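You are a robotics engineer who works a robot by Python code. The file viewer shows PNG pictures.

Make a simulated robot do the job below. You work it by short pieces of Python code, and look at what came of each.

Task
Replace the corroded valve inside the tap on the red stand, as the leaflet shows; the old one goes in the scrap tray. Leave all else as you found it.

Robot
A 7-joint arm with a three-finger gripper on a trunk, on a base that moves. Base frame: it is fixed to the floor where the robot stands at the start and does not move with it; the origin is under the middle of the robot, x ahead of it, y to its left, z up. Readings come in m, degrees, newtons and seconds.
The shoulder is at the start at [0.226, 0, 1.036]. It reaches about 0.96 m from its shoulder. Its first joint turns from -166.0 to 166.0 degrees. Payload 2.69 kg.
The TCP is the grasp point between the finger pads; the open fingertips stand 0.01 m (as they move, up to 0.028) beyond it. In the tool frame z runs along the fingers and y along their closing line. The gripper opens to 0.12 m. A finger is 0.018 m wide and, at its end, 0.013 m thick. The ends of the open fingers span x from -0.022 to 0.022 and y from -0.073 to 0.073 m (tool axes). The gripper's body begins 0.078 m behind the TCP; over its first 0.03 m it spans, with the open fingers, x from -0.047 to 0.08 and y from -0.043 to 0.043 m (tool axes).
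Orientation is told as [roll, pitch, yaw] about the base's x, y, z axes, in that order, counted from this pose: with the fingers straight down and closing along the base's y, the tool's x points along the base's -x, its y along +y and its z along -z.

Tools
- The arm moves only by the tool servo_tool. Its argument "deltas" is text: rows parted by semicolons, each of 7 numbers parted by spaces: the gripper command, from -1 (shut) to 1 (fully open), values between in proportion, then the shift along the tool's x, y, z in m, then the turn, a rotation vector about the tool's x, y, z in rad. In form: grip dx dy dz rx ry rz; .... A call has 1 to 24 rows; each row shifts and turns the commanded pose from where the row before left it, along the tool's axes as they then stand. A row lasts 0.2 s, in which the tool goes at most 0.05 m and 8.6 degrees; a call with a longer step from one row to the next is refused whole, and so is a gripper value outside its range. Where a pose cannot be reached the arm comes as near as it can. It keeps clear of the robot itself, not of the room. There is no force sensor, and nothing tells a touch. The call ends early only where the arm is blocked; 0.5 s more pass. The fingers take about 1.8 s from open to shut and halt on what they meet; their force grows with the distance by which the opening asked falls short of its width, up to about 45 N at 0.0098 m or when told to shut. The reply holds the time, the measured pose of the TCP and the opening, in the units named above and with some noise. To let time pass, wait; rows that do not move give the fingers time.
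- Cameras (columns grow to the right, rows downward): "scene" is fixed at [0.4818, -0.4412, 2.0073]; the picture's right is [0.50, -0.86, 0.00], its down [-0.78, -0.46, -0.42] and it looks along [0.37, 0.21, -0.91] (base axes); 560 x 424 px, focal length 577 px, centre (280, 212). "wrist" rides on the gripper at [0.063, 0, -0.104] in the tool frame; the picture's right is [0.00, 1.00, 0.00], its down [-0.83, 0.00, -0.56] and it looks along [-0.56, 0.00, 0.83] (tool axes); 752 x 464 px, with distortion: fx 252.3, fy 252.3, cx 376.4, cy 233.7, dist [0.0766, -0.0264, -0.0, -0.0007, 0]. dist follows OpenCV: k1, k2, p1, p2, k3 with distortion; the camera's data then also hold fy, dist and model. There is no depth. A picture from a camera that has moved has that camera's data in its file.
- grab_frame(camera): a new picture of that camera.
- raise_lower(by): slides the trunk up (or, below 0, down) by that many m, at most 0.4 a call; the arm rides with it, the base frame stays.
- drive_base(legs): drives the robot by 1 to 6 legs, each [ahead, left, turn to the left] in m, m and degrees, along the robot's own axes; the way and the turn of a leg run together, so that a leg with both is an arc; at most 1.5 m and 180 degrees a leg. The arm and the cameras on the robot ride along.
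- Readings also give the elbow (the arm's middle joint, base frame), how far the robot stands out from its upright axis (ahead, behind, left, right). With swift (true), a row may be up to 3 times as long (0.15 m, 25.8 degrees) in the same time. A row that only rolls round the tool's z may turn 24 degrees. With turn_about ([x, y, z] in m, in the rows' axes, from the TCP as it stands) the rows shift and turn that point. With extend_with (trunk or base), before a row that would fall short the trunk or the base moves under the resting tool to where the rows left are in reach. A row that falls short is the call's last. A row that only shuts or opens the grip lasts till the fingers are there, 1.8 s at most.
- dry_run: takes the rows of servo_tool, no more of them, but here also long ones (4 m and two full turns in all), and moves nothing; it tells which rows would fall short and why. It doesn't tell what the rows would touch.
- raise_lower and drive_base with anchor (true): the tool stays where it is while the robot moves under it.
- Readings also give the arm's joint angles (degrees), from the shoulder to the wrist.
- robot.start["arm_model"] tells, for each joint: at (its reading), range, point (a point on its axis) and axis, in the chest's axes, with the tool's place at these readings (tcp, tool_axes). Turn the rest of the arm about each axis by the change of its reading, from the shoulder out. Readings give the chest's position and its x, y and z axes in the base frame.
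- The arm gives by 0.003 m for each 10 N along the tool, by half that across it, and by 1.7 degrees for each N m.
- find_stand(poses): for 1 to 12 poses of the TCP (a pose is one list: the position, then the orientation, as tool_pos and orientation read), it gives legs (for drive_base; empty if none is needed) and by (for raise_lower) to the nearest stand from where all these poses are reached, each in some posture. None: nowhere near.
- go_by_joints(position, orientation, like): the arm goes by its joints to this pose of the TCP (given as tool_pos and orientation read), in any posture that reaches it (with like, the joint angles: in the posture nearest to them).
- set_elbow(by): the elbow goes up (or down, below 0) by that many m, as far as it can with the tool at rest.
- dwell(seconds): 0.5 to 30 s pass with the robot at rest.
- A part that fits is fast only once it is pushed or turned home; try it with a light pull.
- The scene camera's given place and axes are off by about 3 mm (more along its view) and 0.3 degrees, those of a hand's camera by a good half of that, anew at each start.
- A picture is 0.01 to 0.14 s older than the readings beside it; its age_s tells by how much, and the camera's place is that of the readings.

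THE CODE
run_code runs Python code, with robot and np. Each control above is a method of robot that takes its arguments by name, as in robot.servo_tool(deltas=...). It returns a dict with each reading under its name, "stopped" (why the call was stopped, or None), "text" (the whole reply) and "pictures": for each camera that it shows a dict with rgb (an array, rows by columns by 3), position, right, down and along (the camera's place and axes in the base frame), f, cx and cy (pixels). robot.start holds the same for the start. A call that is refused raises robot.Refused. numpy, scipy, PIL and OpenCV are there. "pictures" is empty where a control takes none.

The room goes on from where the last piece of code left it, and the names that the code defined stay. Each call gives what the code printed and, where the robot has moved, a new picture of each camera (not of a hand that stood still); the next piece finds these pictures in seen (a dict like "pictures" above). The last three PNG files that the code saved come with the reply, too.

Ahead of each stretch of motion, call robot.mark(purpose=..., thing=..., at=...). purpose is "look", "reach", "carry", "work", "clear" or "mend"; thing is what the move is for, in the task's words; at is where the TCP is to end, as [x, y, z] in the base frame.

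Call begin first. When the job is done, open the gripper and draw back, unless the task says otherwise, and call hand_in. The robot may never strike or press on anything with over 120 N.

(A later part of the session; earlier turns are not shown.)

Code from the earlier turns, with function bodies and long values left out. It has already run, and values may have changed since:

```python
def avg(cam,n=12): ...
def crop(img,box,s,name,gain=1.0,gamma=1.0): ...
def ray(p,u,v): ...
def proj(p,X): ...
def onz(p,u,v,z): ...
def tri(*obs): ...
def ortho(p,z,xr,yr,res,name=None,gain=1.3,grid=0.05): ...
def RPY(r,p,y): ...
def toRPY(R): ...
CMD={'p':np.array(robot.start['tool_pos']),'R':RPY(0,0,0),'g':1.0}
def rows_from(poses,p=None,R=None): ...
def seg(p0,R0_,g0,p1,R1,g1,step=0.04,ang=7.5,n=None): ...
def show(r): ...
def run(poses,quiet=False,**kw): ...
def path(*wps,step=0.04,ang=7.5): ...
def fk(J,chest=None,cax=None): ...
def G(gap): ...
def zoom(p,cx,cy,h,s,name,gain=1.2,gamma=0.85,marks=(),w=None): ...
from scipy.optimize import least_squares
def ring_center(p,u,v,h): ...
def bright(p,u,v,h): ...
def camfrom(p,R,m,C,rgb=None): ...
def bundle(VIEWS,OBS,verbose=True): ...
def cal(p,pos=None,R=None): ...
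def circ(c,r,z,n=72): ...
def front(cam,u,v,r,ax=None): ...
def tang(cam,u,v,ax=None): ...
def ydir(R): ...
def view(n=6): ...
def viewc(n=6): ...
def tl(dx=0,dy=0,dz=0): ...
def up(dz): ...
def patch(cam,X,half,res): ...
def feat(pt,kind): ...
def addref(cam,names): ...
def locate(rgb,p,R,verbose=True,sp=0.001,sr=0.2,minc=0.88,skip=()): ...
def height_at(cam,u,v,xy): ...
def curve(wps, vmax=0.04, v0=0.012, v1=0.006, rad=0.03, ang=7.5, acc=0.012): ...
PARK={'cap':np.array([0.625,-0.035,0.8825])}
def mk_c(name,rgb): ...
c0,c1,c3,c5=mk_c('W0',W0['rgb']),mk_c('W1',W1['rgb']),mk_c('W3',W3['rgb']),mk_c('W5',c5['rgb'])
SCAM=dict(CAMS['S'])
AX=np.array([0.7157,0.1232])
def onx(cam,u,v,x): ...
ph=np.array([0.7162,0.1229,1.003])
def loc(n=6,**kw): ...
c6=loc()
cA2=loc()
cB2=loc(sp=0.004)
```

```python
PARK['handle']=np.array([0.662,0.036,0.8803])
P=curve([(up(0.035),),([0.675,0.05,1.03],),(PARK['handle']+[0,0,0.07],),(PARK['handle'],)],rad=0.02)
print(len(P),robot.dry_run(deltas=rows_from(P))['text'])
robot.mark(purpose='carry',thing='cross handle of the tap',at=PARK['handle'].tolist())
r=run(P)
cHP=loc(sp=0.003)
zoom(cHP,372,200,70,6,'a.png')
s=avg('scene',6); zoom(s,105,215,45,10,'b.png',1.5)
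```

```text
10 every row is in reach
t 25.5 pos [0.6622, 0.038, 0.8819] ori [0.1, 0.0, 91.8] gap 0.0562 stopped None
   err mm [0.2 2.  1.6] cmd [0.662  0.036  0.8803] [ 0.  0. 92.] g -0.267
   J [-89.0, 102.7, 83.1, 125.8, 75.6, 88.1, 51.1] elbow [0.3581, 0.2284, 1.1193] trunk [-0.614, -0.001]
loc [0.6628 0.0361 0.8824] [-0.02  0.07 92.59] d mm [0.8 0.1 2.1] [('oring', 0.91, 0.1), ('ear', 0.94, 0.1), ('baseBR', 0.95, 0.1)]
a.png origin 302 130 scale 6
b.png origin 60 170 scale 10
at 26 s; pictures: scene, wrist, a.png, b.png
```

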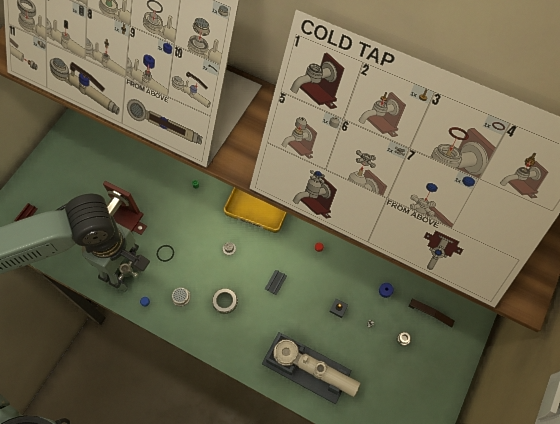

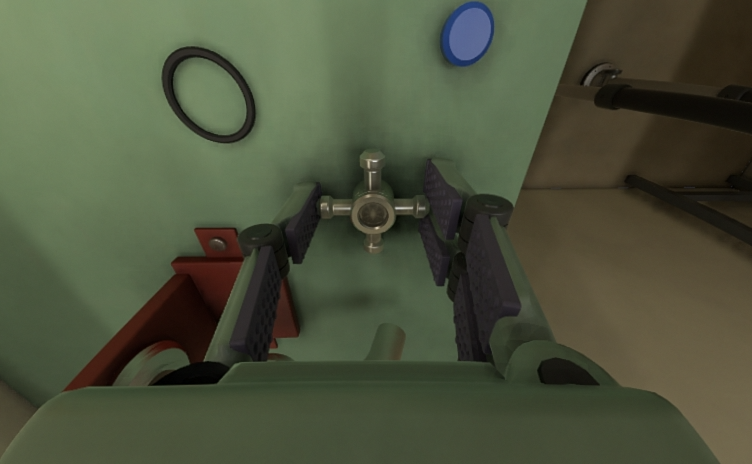

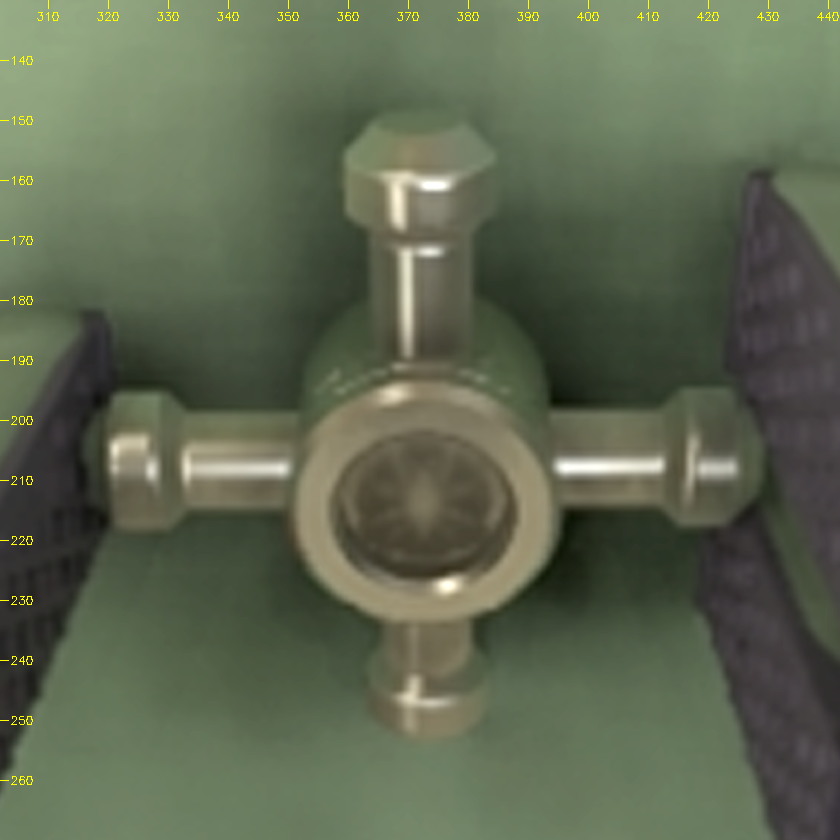

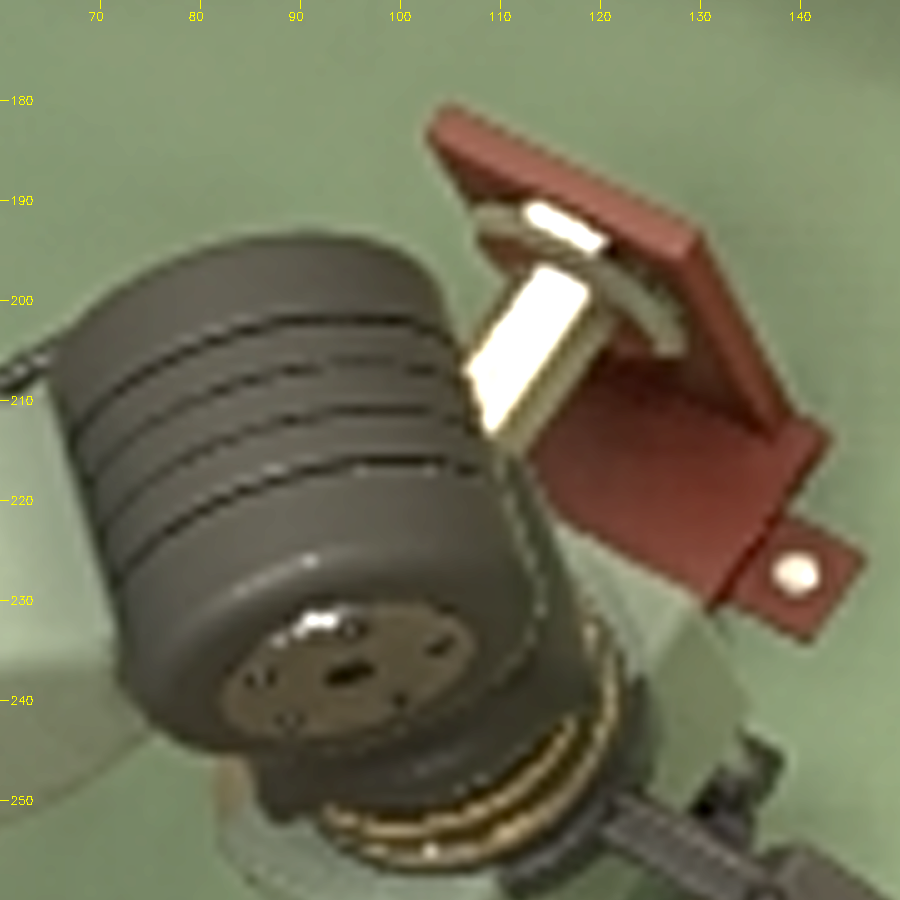

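```python
robot.mark(purpose='clear',thing='cross handle of the tap',at=up(0.04).tolist())
r=run(path((None,None,G(0.068),{'n':1})))
cHR=loc(sp=0.003); PARK['handle_meas']=np.array(r['tool_pos'])
Rv=RPY(0,0,20)
pv=np.r_[AX,1.022]
P=curve([(up(0.05),),([0.668,0.045,1.02],RPY(0,0,60),G(0.06)),(pv+[-0.012,-0.02,0.014],RPY(0,0,28),G(0.054)),(pv,Rv,G(0.054))])
print(len(P),robot.dry_run(deltas=rows_from(P))['text'])
robot.mark(purpose='reach',thing='cover of the tap',at=pv.tolist())
r=run(P)
c7=loc(sp=0.002)
zoom(cHR,372,200,70,5,'a.png'); zoom(c7,372,170,60,9,'b.png')
```

```text
t 26.2 pos [0.6621, 0.0381, 0.8821] ori [0.1, 0.0, 91.8] gap 0.0686 stopped None
   err mm [0.1 2.1 1.8] cmd [0.662  0.036  0.8803] [ 0.  0. 92.] g 0.133
   J [-89.0, 102.6, 83.1, 125.8, 75.6, 88.1, 51.1] elbow [0.3581, 0.2284, 1.1193] trunk [-0.614, -0.001]
loc [0.6628 0.0362 0.8826] [ 0.01  0.06 92.54] d mm [0.8 0.2 2.3] [('oring', 0.91, 0.1), ('baseBR', 0.95, 0.1)]
14 every row is in reach
t 29.3 pos [0.7175, 0.1218, 1.0225] ori [0.0, 0.4, 19.8] gap 0.0537 stopped None
   err mm [ 1.8 -1.4  0.5] cmd [0.7157 0.1232 1.022 ] [ 0.  0. 20.] g -0.1
   J [-84.1, 108.2, 71.9, 99.2, 68.2, 104.2, 139.6] elbow [0.383, 0.2122, 1.1628] trunk [-0.614, -0.001]
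loc [0.7167 0.1214 1.0224] [-0.16  0.25 19.85] d mm [ 1.  -1.8  0.4] [('oring', 0.96, 0.1), ('ear', 1.0, 0.3), ('baseFR', 1.0, 0.1), ('baseBR', 0.97, 0.2), ('topR', 0.95, 0.6), ('topL', 1.0, 0.2)]
a.png origin 302 130 scale 5
b.png origin 312 110 scale 9
at 29 s; pictures: scene, wrist, a.png, b.png
```

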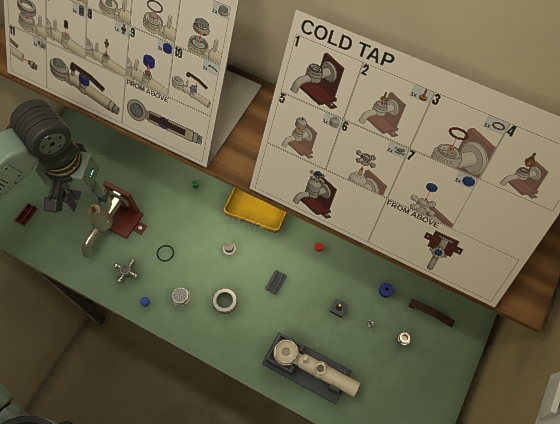

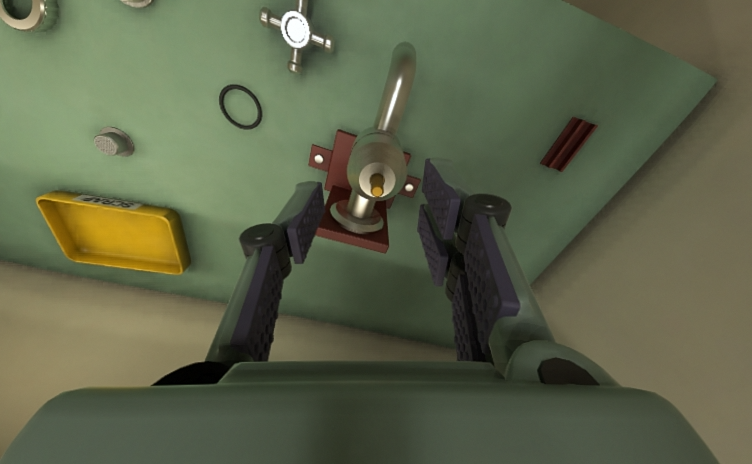

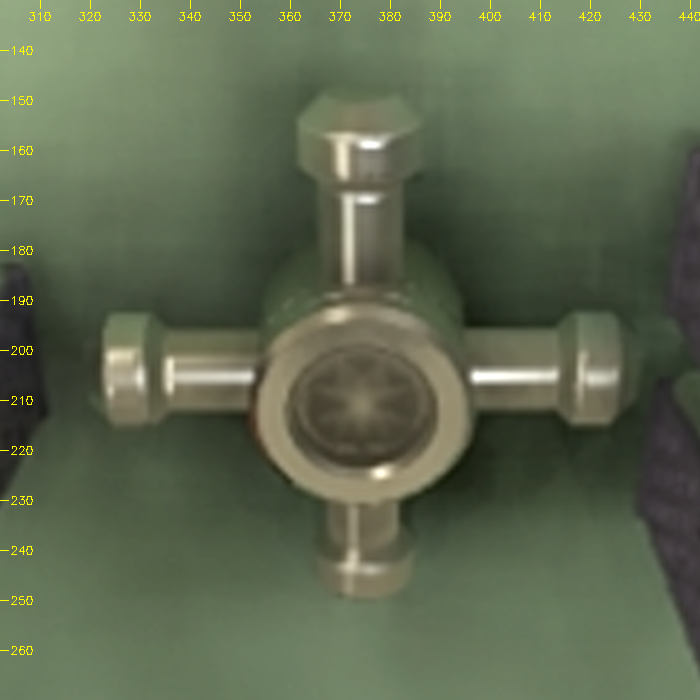

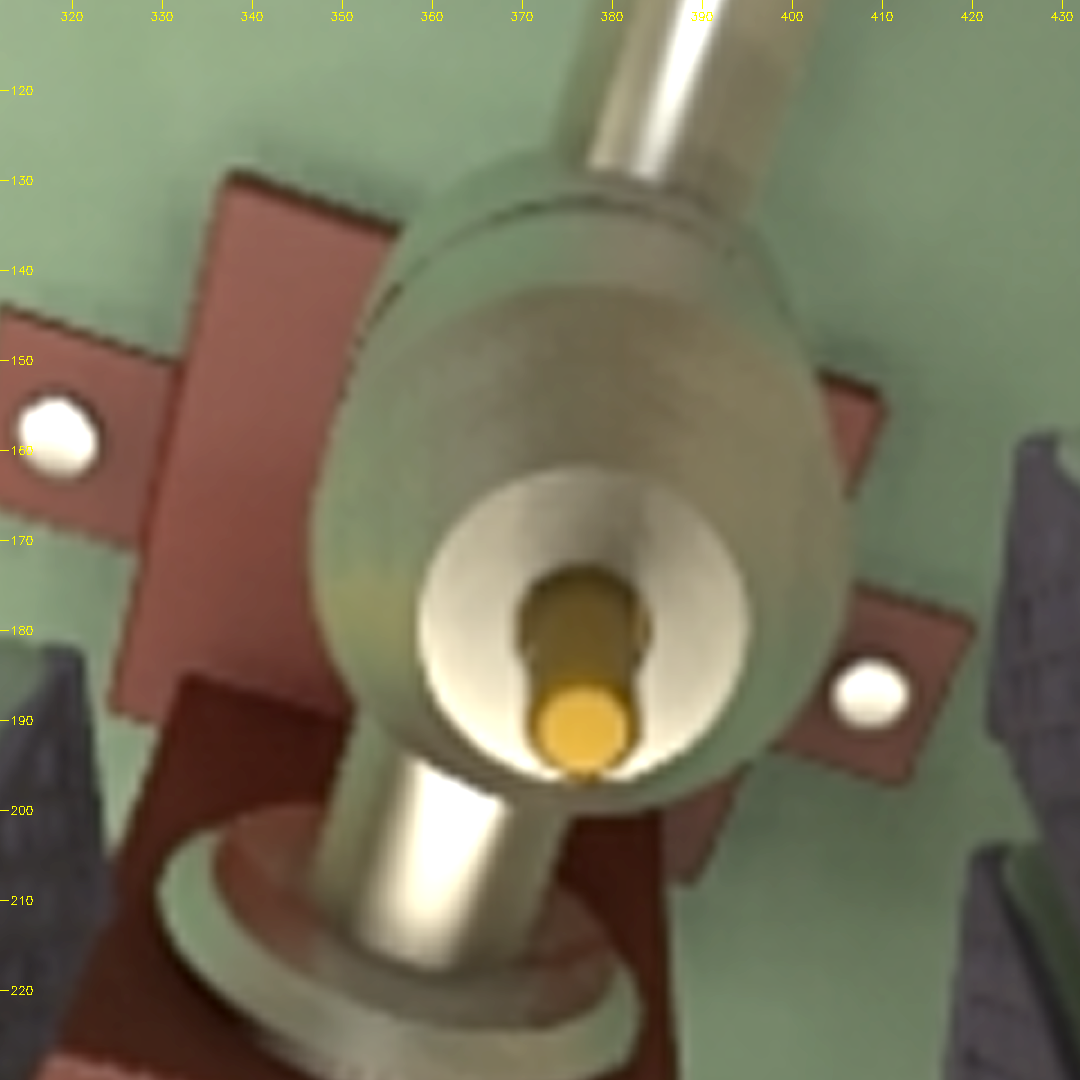

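```python
print('spindle top',tang(c7,376.7,191.0),'cover top',tang(c7,376.7,179.6),tang(c7,358.5,179.5),tang(c7,395.2,179.5),'cover',tang(c7,346.5,170),tang(c7,407,170),'spindle',tang(c7,370.8,190),tang(c7,382.6,190),tang(c7,369.5,180),tang(c7,384,180))
print(onz(c7,376.7,179.6,0.970),onz(c7,376.7,191,0.988))
s=avg('scene',6); SCAM['rgb']=s['rgb']; zoom(SCAM,97,212,20,20,'b.png',1.5,marks=[proj(SCAM,circ(AX,0.0035,0.988)),proj(SCAM,circ(AX,0.0115,0.970))])
CMD['p']=c7['tp'].copy()
pv=np.r_[0.7157,0.1228,0.9655]-0.0002*ydir(Rv)
robot.mark(purpose='reach',thing='cover of the tap',at=pv.tolist())
r=run(curve([(pv+[0,0,0.035],),(pv,None,G(0.050))],vmax=0.02))
c8=loc()
rings=[(0.0034,0.988),(0.0115,0.970),(0.020,0.957),(0.020,0.932)]
zoom(c8,372,215,75,7,'a.png',marks=[proj(c8,circ(AX,*q)) for q in rings])
```

```text
spindle top (0.0005, 0.987) cover top (0.0005, 0.9693) (0.0111, 0.9744) (0.0122, 0.975) cover (0.0196, 0.9696) (0.0205, 0.9704) spindle (0.003, 0.9859) (0.004, 0.986) (0.0041, 0.9708) (0.0051, 0.9709)
[0.7153 0.1235 0.97  ] [0.7151 0.1235 0.988 ]
b.png origin 77 192 scale 20
t 30.6 pos [0.7155, 0.123, 0.9652] ori [0.2, 0.1, 19.8] gap 0.0502 stopped None
   err mm [-0.2684  0.3879 -0.3   ] cmd [0.7158 0.1226 0.9655] [ 0.  0. 20.] g -0.167
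   J [-85.6, 103.8, 76.0, 104.3, 73.0, 99.9, 138.5] elbow [0.3765, 0.223, 1.1286] trunk [-0.614, -0.001]
loc [0.7156 0.1235 0.9656] [ 0.27  0.27 20.04] d mm [-0.2  0.9  0.1] [('oring', 0.94, 0.2), ('baseFR', 0.99, 0.8), ('topR', 0.99, 0.3), ('topL', 0.99, 0.4), ('green', 0.9, 0.2)]
a.png origin 297 140 scale 7
at 31 s; pictures: scene, wrist, b.png, a.png
```

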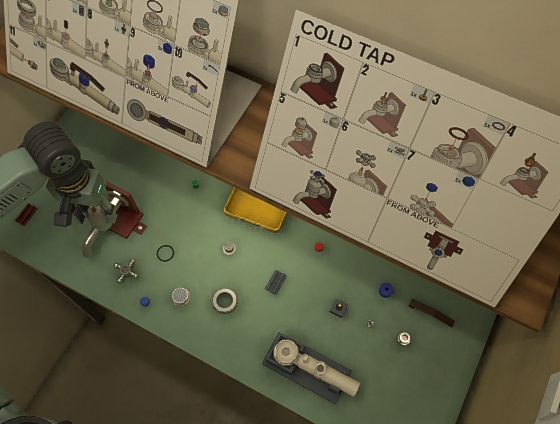

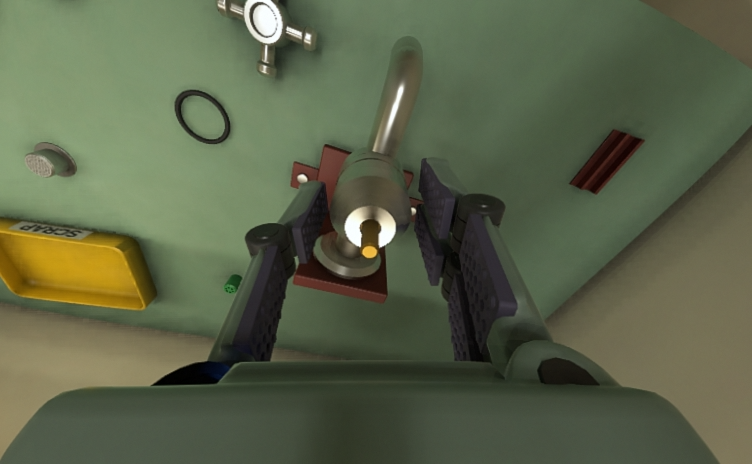

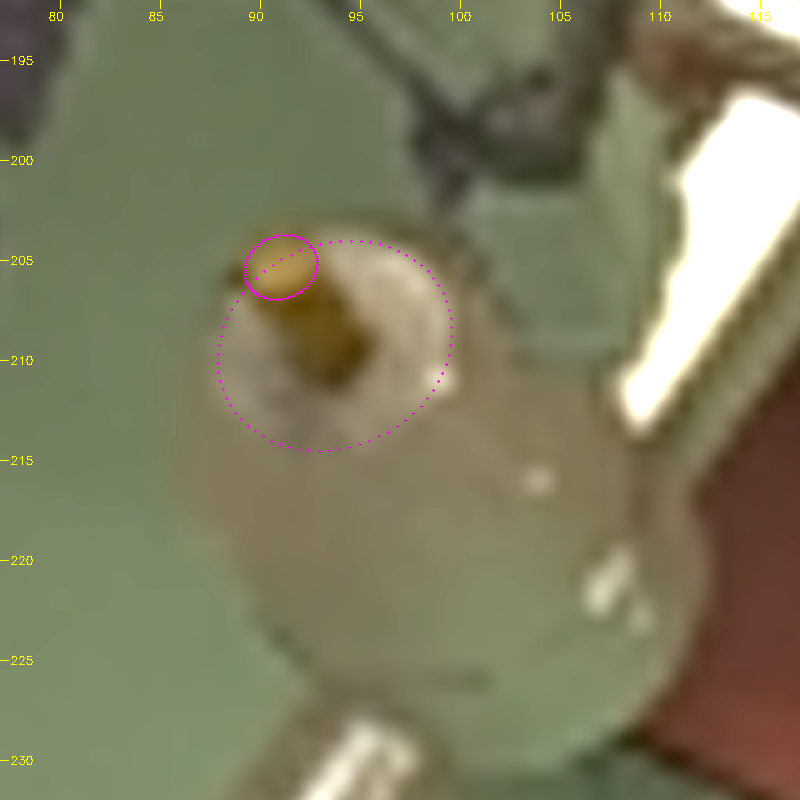

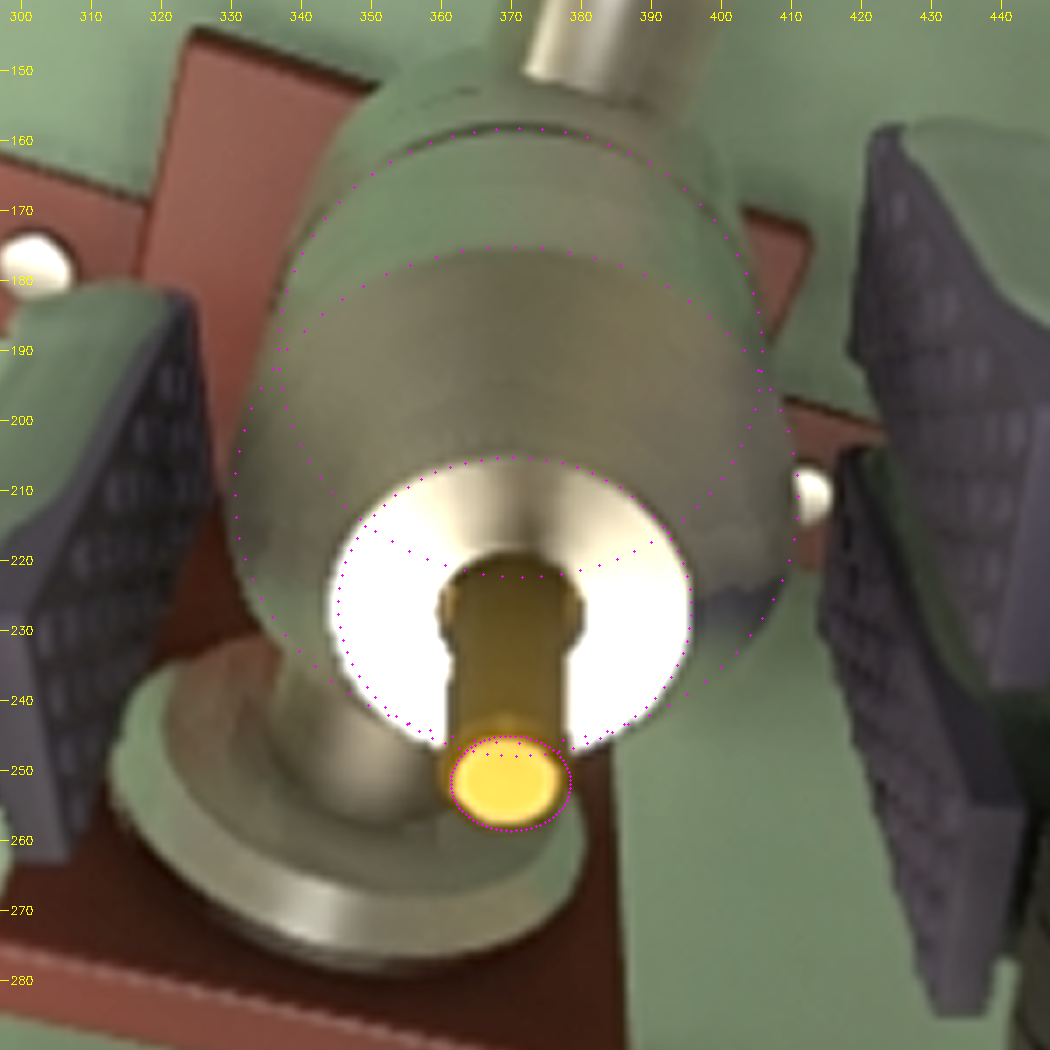

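```python
robot.mark(purpose='reach',thing='cover of the tap',at=tl(0,-0.0009).tolist())
r=run(path((tl(0,-0.0009),None,G(0.044),{'n':1}),(None,None,G(0.030),{'n':1})))
cA3=loc(); VG=dict(cmd=CMD['p'].copy(),act=cA3['tp'].copy(),R=CMD['R'].copy(),img=cA3)
robot.mark(purpose='work',thing='cover of the tap',at=up(0.005).tolist())
r=run(path((up(0.005),None,None,{'n':3})))
cB3=loc(sp=0.003)
zoom(cA3,372,210,70,6,'a.png'); zoom(cB3,372,210,70,6,'b.png')
```

```text
t 31.7 pos [0.7157, 0.1236, 0.9666] ori [0.2, 0.1, 19.9] gap 0.04 stopped None
   err mm [-0.3762  1.8337  1.1   ] cmd [0.7161 0.1218 0.9655] [ 0.  0. 20.] g -0.5
   J [-85.5, 103.8, 76.0, 104.3, 73.0, 99.9, 138.3] elbow [0.3762, 0.2229, 1.1278] trunk [-0.614, -0.001]
loc [0.7159 0.1224 0.9653] [ 0.42  0.09 20.09] d mm [-0.2  0.7 -0.2] [('oring', 0.94, 0.6), ('ear', 0.89, 0.8), ('baseFR', 0.99, 0.7), ('topR', 0.95, 4.9), ('topL', 0.99, 0.5), ('green', 0.89, 0.3)]
t 32.5 pos [0.7149, 0.1224, 0.9699] ori [0.2, 0.0, 19.8] gap 0.04 stopped None
   err mm [-1.1762  0.6337 -0.6   ] cmd [0.7161 0.1218 0.9705] [ 0.  0. 20.] g -0.5
   J [-85.6, 104.1, 75.6, 104.3, 72.7, 100.1, 138.3] elbow [0.37, 0.2214, 1.1271] trunk [-0.614, -0.001]
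loc [0.7153 0.1222 0.9692] [ 0.34  0.07 20.05] d mm [-0.8  0.4 -1.3] [('oring', 0.94, 0.4), ('ear', 0.89, 0.8), ('baseFR', 0.99, 0.7), ('topR', 0.92, 5.4), ('topL', 0.99, 0.5), ('green', 0.93, 0.3)]
a.png origin 302 140 scale 6
b.png origin 302 140 scale 6
at 33 s; pictures: scene, wrist, a.png, b.png
```

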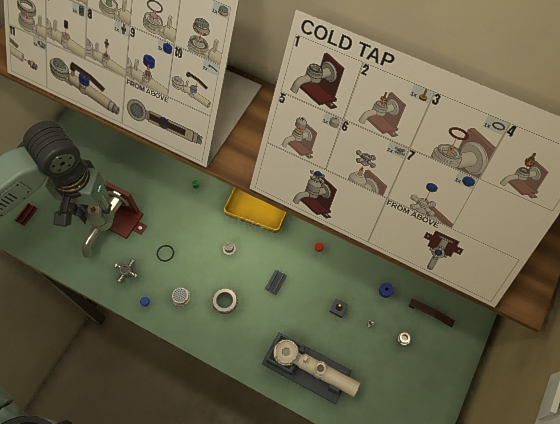

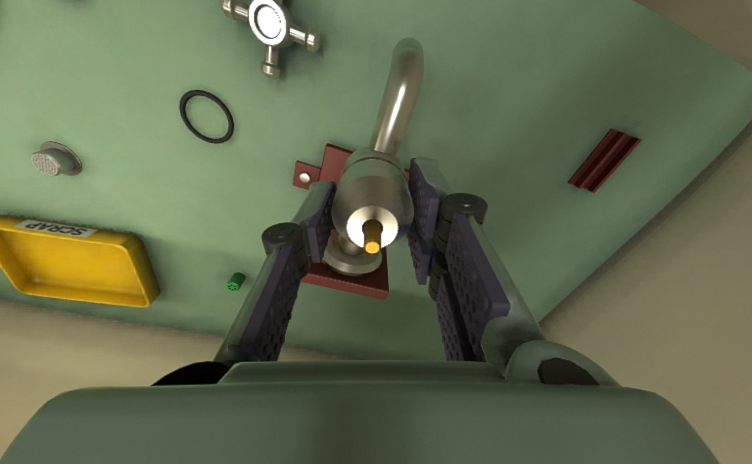

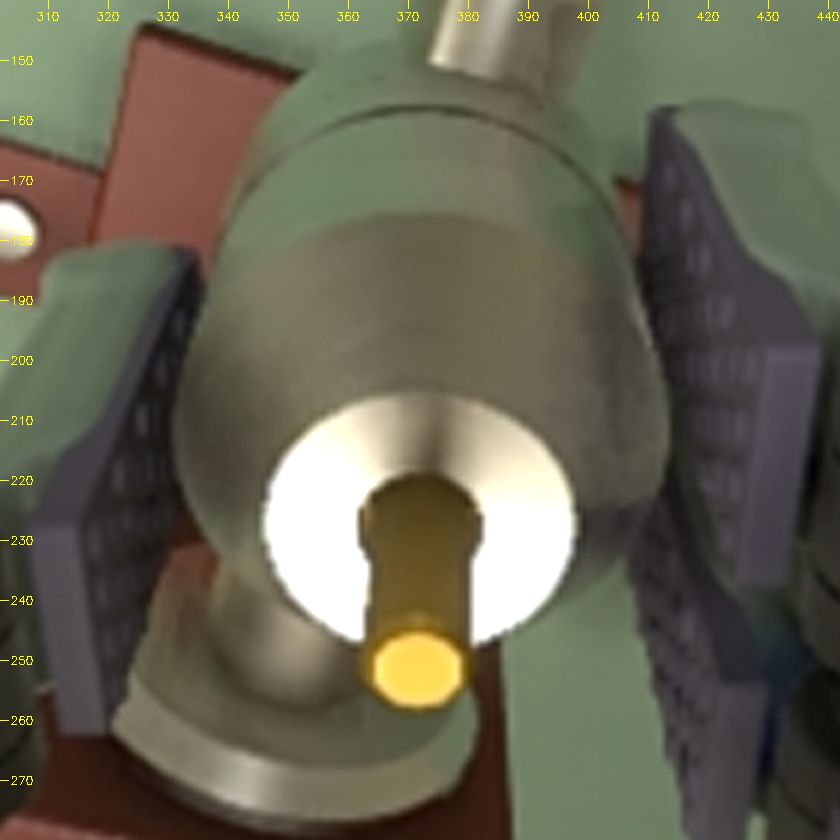

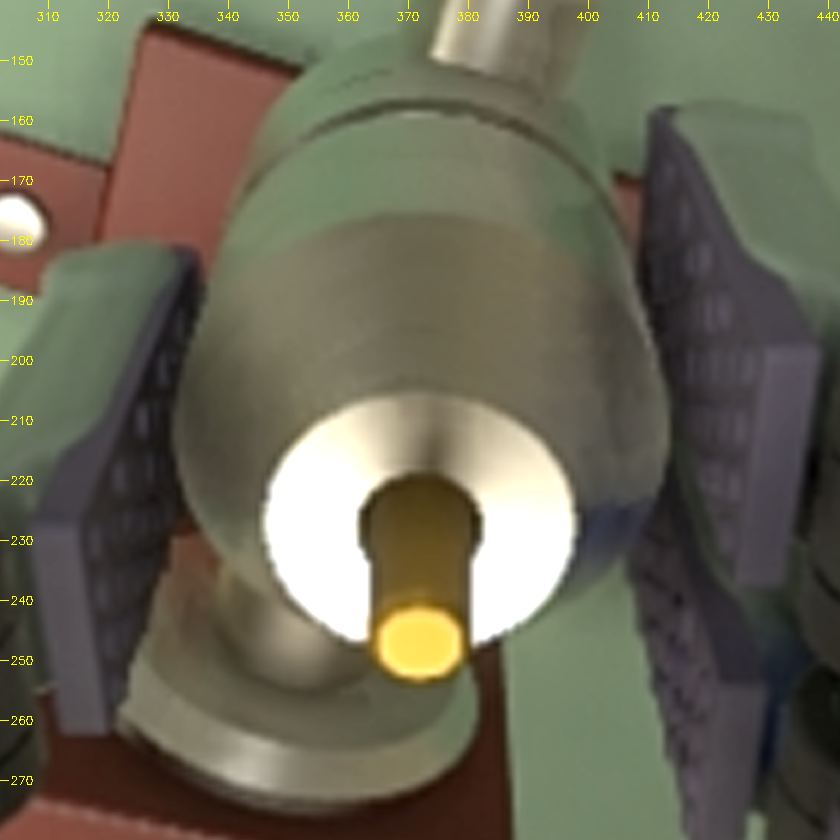

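```python
PARK['cover']=np.array([0.725,0.243,0.8828]); R30=RPY(0,0,30)
P=curve([(up(0.075),),([0.722,0.215,1.04],R30),(PARK['cover']+[0,0,0.09],),(PARK['cover'],)],rad=0.02,v0=0.008)
print(len(P),robot.dry_run(deltas=rows_from(P))['text'])
for q in P: print(q[0])
robot.mark(purpose='carry',thing='cover of the tap',at=PARK['cover'].tolist())
r=run(P)
cVP=loc(sp=0.003)
zoom(cVP,372,200,70,6,'a.png')
s=avg('scene',6); zoom(s,100,215,25,20,'b.png',1.5)
```

```text
12 every row is in reach
[0.7161 0.1218 0.9813]
[0.7161 0.1218 1.003 ]
[0.7162 0.1235 1.0354]
[0.7184 0.1578 1.0434]
[0.7208 0.1957 1.0411]
[0.7229 0.2237 1.0191]
[0.7245 0.238  0.984 ]
[0.725  0.243  0.9512]
[0.725  0.243  0.9243]
[0.725 0.243 0.904]
[0.725  0.243  0.8902]
[0.725  0.243  0.8828]
t 35.2 pos [0.7224, 0.2435, 0.8815] ori [0.1, -0.2, 29.6] gap 0.04 stopped None
   err mm [-2.6  0.5 -1.3] cmd [0.725  0.243  0.8828] [ 0.  0. 30.] g -0.5
   J [-87.8, 96.4, 84.8, 91.6, 83.6, 95.0, 146.0] elbow [0.3667, 0.2356, 1.0831] trunk [-0.614, -0.001]
loc [0.725  0.243  0.8828] [ 0.  0. 30.] d mm [0. 0. 0.] []
a.png origin 302 130 scale 6
b.png origin 75 190 scale 20
at 35 s; pictures: scene, wrist, a.png, b.png
```

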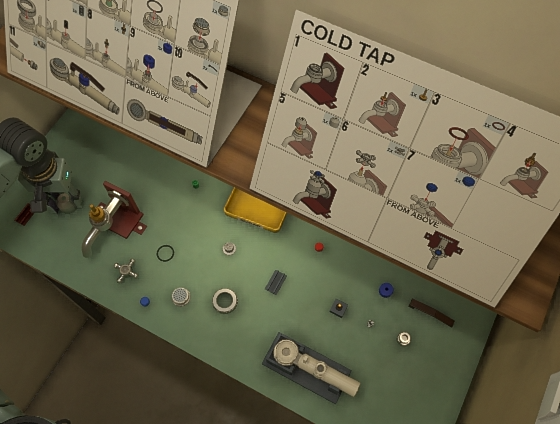

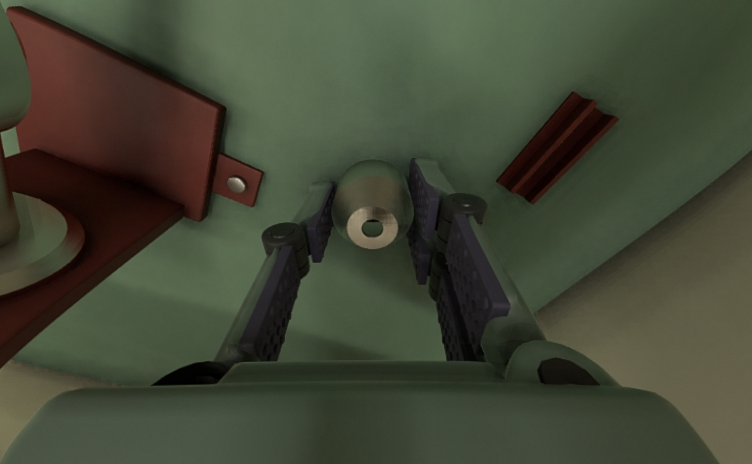

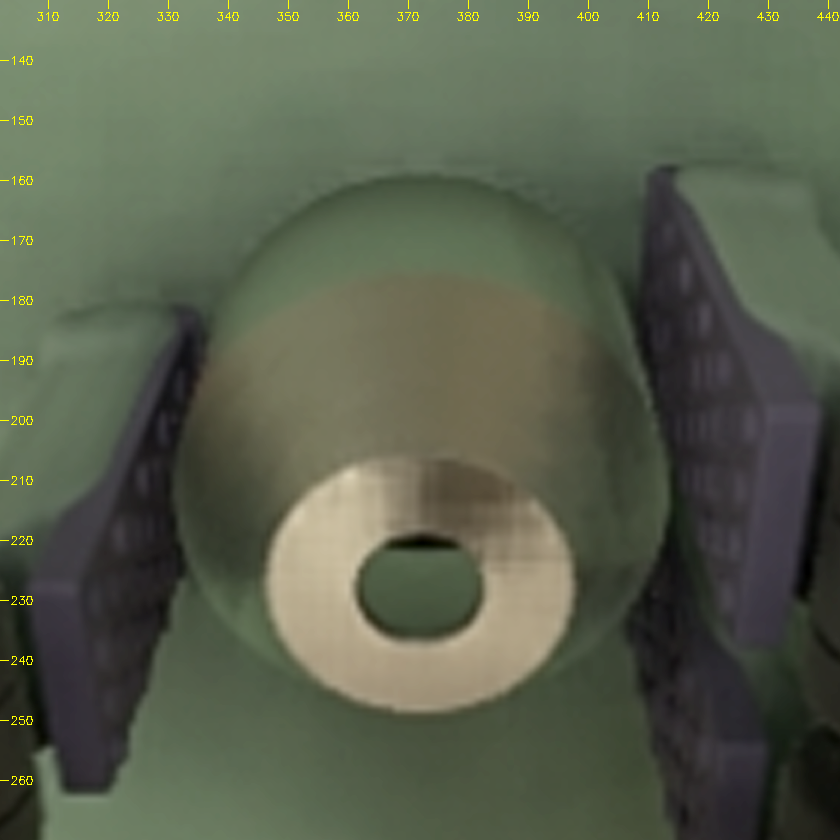

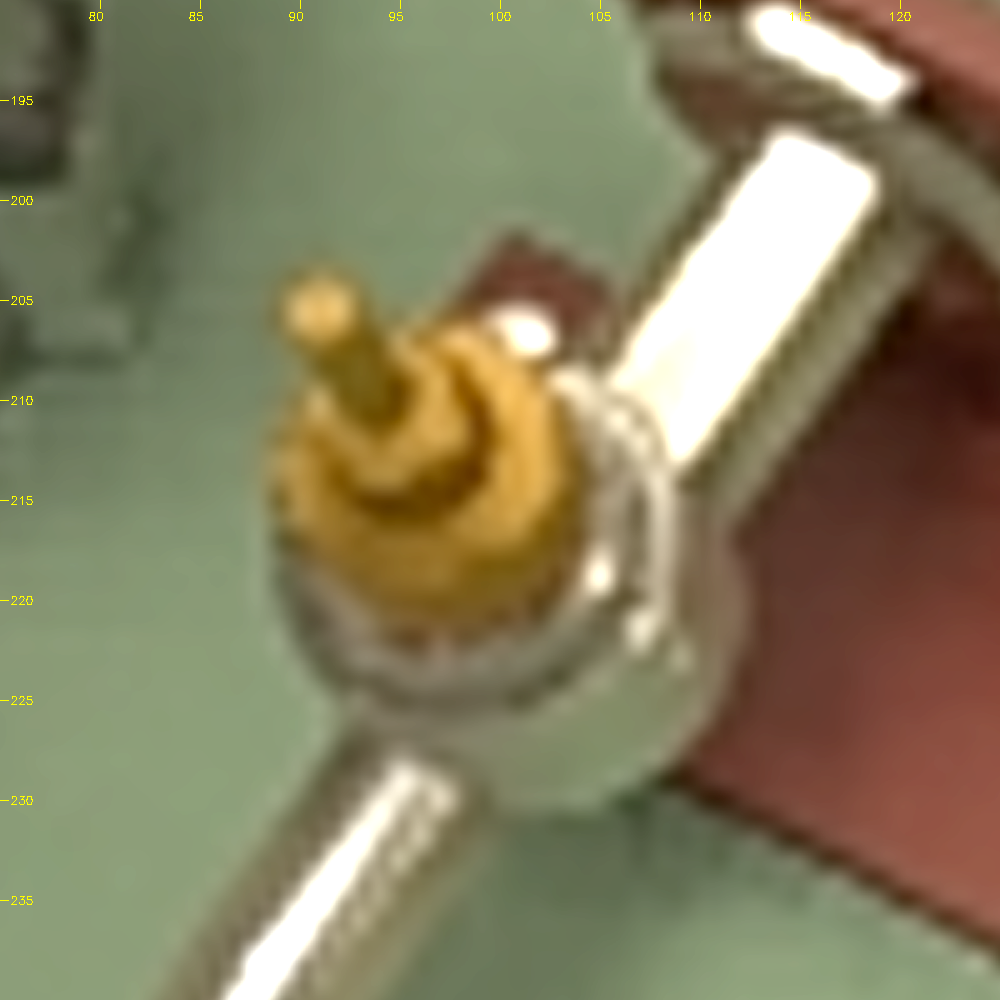

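```python
robot.mark(purpose='clear',thing='cover of the tap',at=up(0.05).tolist())
r=run(path((None,None,G(0.052),{'n':1})))
cVR=viewc(); PARK['cover_meas']=np.array(r['tool_pos'])
Rg=RPY(0,0,20)
pg=np.r_[AX,1.020]
P=curve([(up(0.085),),([0.720,0.20,1.035],Rg),(pg+[0,0.01,0.016],None,G(0.044)),(pg,Rg,G(0.044))],rad=0.025)
robot.mark(purpose='reach',thing='headgear of the tap',at=pg.tolist())
r=run(P)
c9=loc(sp=0.002,n=10)
zoom(cVR,372,200,70,5,'a.png'); zoom(c9,372,165,45,12,'b.png')
```

```text
t 35.7 pos [0.7236, 0.2447, 0.8791] ori [0.1, -0.2, 29.6] gap 0.0519 stopped None
   err mm [-1.4  1.7 -3.7] cmd [0.725  0.243  0.8828] [ 0.  0. 30.] g -0.133
   J [-87.8, 96.3, 84.9, 91.7, 83.7, 94.9, 146.0] elbow [0.3655, 0.2377, 1.082] trunk [-0.614, -0.001]
t 38.2 pos [0.7135, 0.1239, 1.0194] ori [0.2, 0.3, 19.8] gap 0.0435 stopped None
   err mm [-2.2  0.7 -0.6] cmd [0.7157 0.1232 1.02  ] [ 0.  0. 20.] g -0.267
   J [-85.0, 107.8, 72.3, 100.1, 68.7, 103.6, 139.8] elbow [0.3784, 0.2133, 1.1595] trunk [-0.614, -0.001]
loc [0.7132 0.1249 1.0188] [ 0.07  0.06 19.98] d mm [-2.5  1.7 -1.2] [('oring', 0.96, 0.0), ('ear', 0.99, 0.2), ('baseFR', 1.0, 0.2), ('topL', 1.0, 0.0)]
a.png origin 302 130 scale 5
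b.png origin 327 120 scale 12
at 38 s; pictures: scene, wrist, a.png, b.png
```

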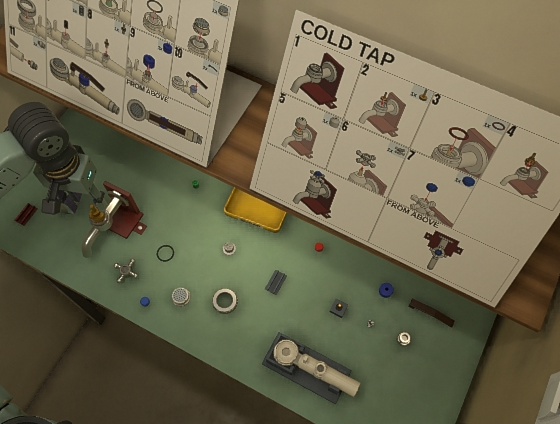

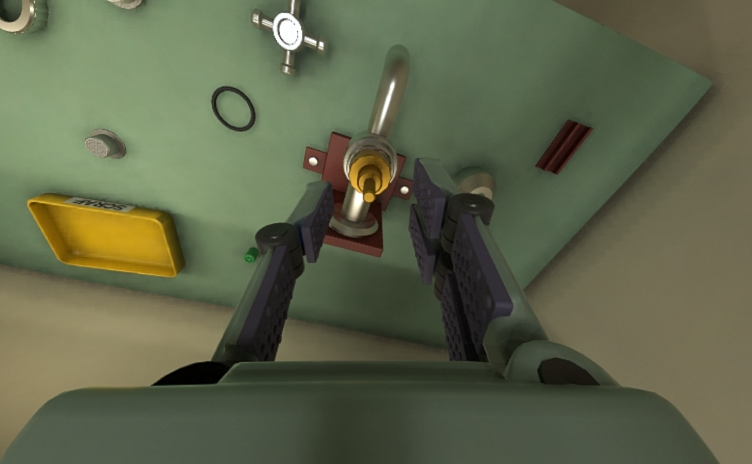

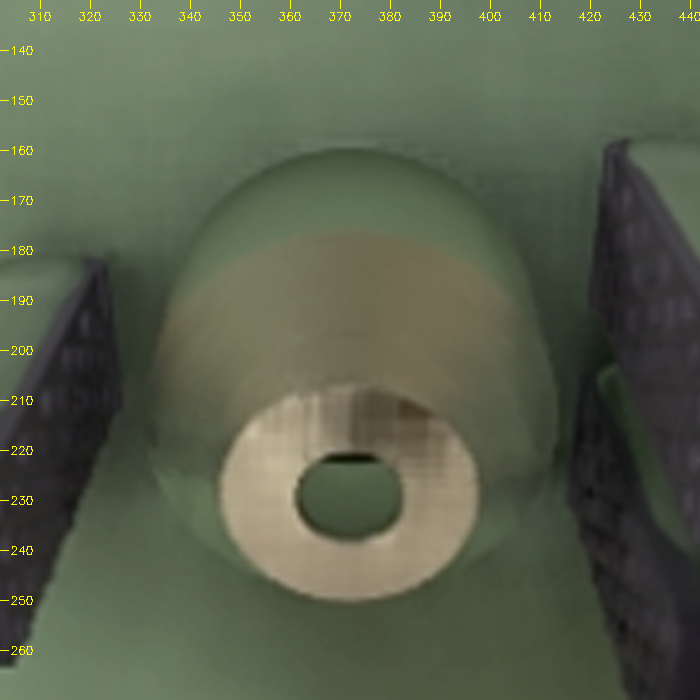

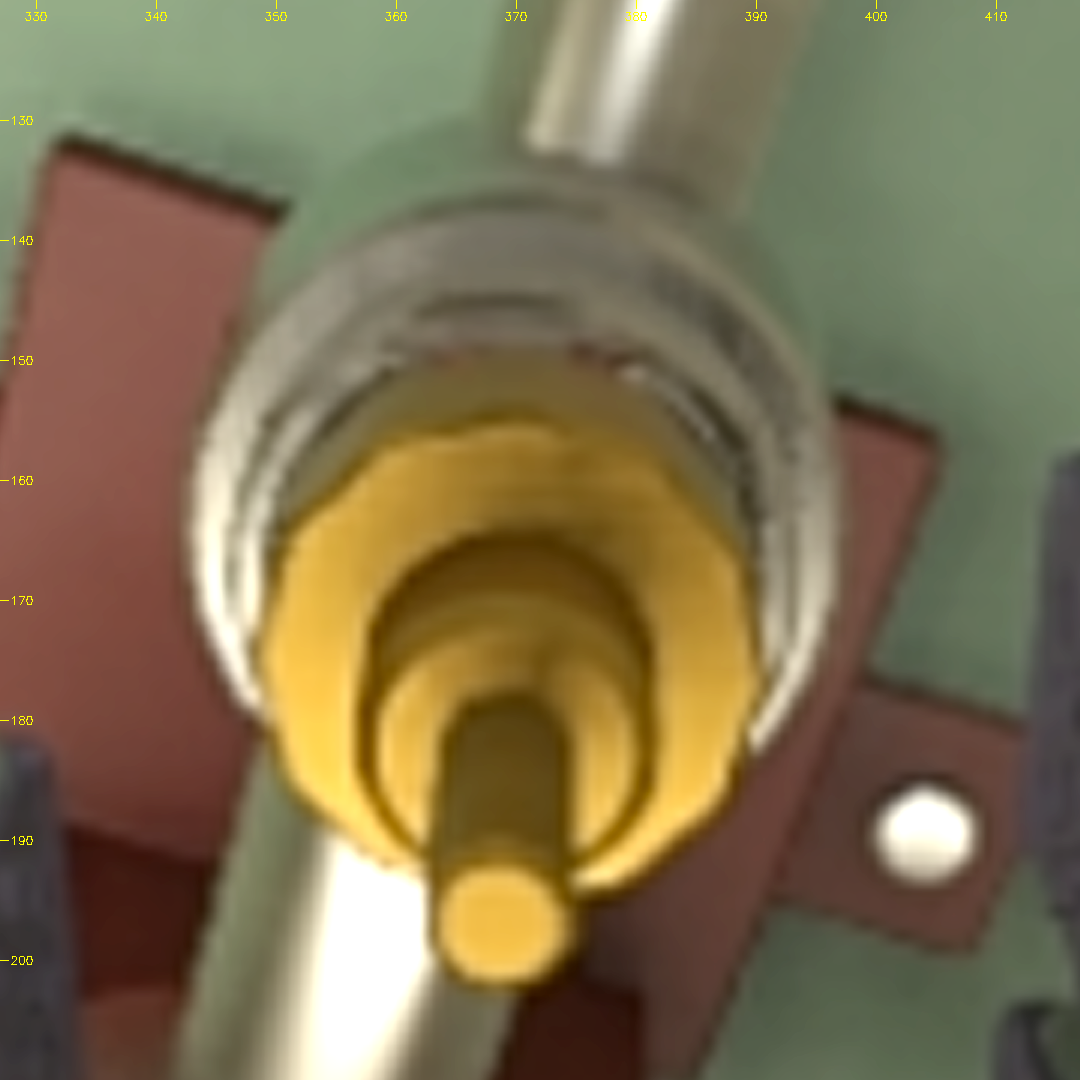

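```python
def fitcirc(cam,pts,ax=None,free=False):
    ax=AX if ax is None else ax
    def res(x):
        c=ax+x[2:4] if free else ax
        Q=proj(cam,circ(c,x[0],x[1],720)); return np.r_[[np.linalg.norm(Q-q,axis=1).min() for q in np.array(pts)],x[2:4]*(300 if free else 1e4)]
    best=min((least_squares(res,[0.012,z,0,0],x_scale=1e-3,diff_step=None) for z in (0.92,0.94,0.96)),key=lambda s:s.cost)
    return best.x.round(4),np.round(best.fun[:-2],1)
print('spindle top',tang(c9,368.7,197.0))
print('collar top',fitcirc(c9,[(369.5,155),(348.5,175),(390.7,176),(359,156.5),(380,157),(352,186),(387,187),(376,194.3)]))
print('collar bottom',front(c9,369.7,149.5,0.0142))
print('boss top',fitcirc(c9,[(369.3,169.6),(357.3,181),(381.3,181),(362,191.5),(376,191.5)]),'boss base',front(c9,369.5,164.3,0.0077))
print('rim',fitcirc(c9,[(370,136.5),(343,163),(397,163),(348,179.5),(390.5,181.5),(351,144.5),(390,145)]))
print('inner',fitcirc(c9,[(369,145.5),(346.8,165),(393,167),(353,151.5),(386,151.5)]))
zoom(c9,370,160,30,18,'a.png',1.7,0.9)
```

```text
spindle top (0.0005, 0.9872)
collar top (array([0.0145, 0.9542, 0.    , 0.    ]), array([0.6, 0.7, 0.5, 0.1, 0.5, 0.5, 0.6, 0. ]))
collar bottom [0.7022 0.1187 0.9419]
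boss top (array([0.008 , 0.9648, 0.    , 0.    ]), array([0.3, 1. , 0.3, 0.1, 0.3])) boss base [0.7083 0.1209 0.9532]
rim (array([0.0205, 0.9326, 0.    , 0.    ]), array([0.1, 0.6, 0.3, 0.1, 0.3, 0.7, 0.7]))
inner (array([0.0169, 0.9408, 0.    , 0.    ]), array([0.4, 0.5, 0.5, 0.1, 0.5]))
a.png origin 340 130 scale 18
at 38 s; pictures: a.png
```

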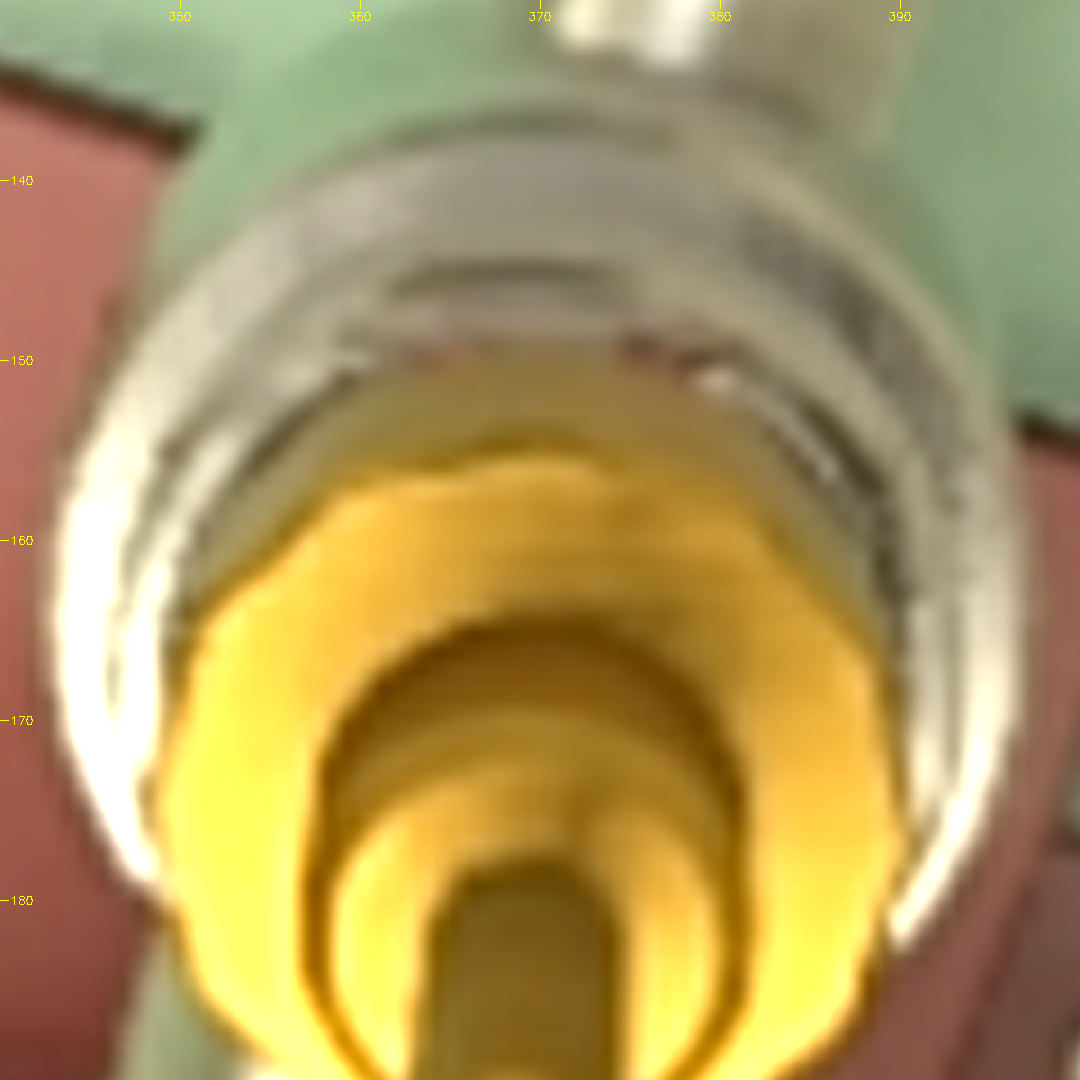

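```python
CMD['p']=c9['tp'].copy()
Rg=RPY(0,0,-4)
pg=np.r_[AX,0.9705]-0.0003*ydir(Rg)
P=curve([(pg+[0,0,0.028],RPY(0,0,5)),(pg,Rg,G(0.040))],vmax=0.02)
print(len(P),robot.dry_run(deltas=rows_from(P))['text'])
robot.mark(purpose='reach',thing='headgear of the tap',at=pg.tolist())
r=run(P)
c10=loc(n=8)
rings=[(0.0034,0.9875),(0.0145,0.9542),(0.0205,0.9326)]
zoom(c10,372,205,60,9,'a.png',marks=[proj(c10,circ(AX,*q)) for q in rings])
```

```text
5 every row is in reach
t 39.7 pos [0.7165, 0.1247, 0.9716] ori [0.1, 0.3, -4.1] gap 0.0404 stopped None
   err mm [0.8209 1.7993 1.1   ] cmd [0.7157 0.1229 0.9705] [ 0.  0. -4.] g -0.333
   J [-84.6, 101.7, 74.0, 103.6, 74.5, 102.7, 161.8] elbow [0.3811, 0.2242, 1.1211] trunk [-0.614, -0.001]
loc [0.7164 0.1231 0.9709] [ 0.17  0.   -4.04] d mm [0.8 0.2 0.4] [('oring', 0.96, 0.1), ('baseFR', 0.99, 0.3), ('baseBR', 0.96, 0.7), ('topR', 1.0, 0.1)]
a.png origin 312 145 scale 9
at 40 s; pictures: scene, wrist, a.png
```

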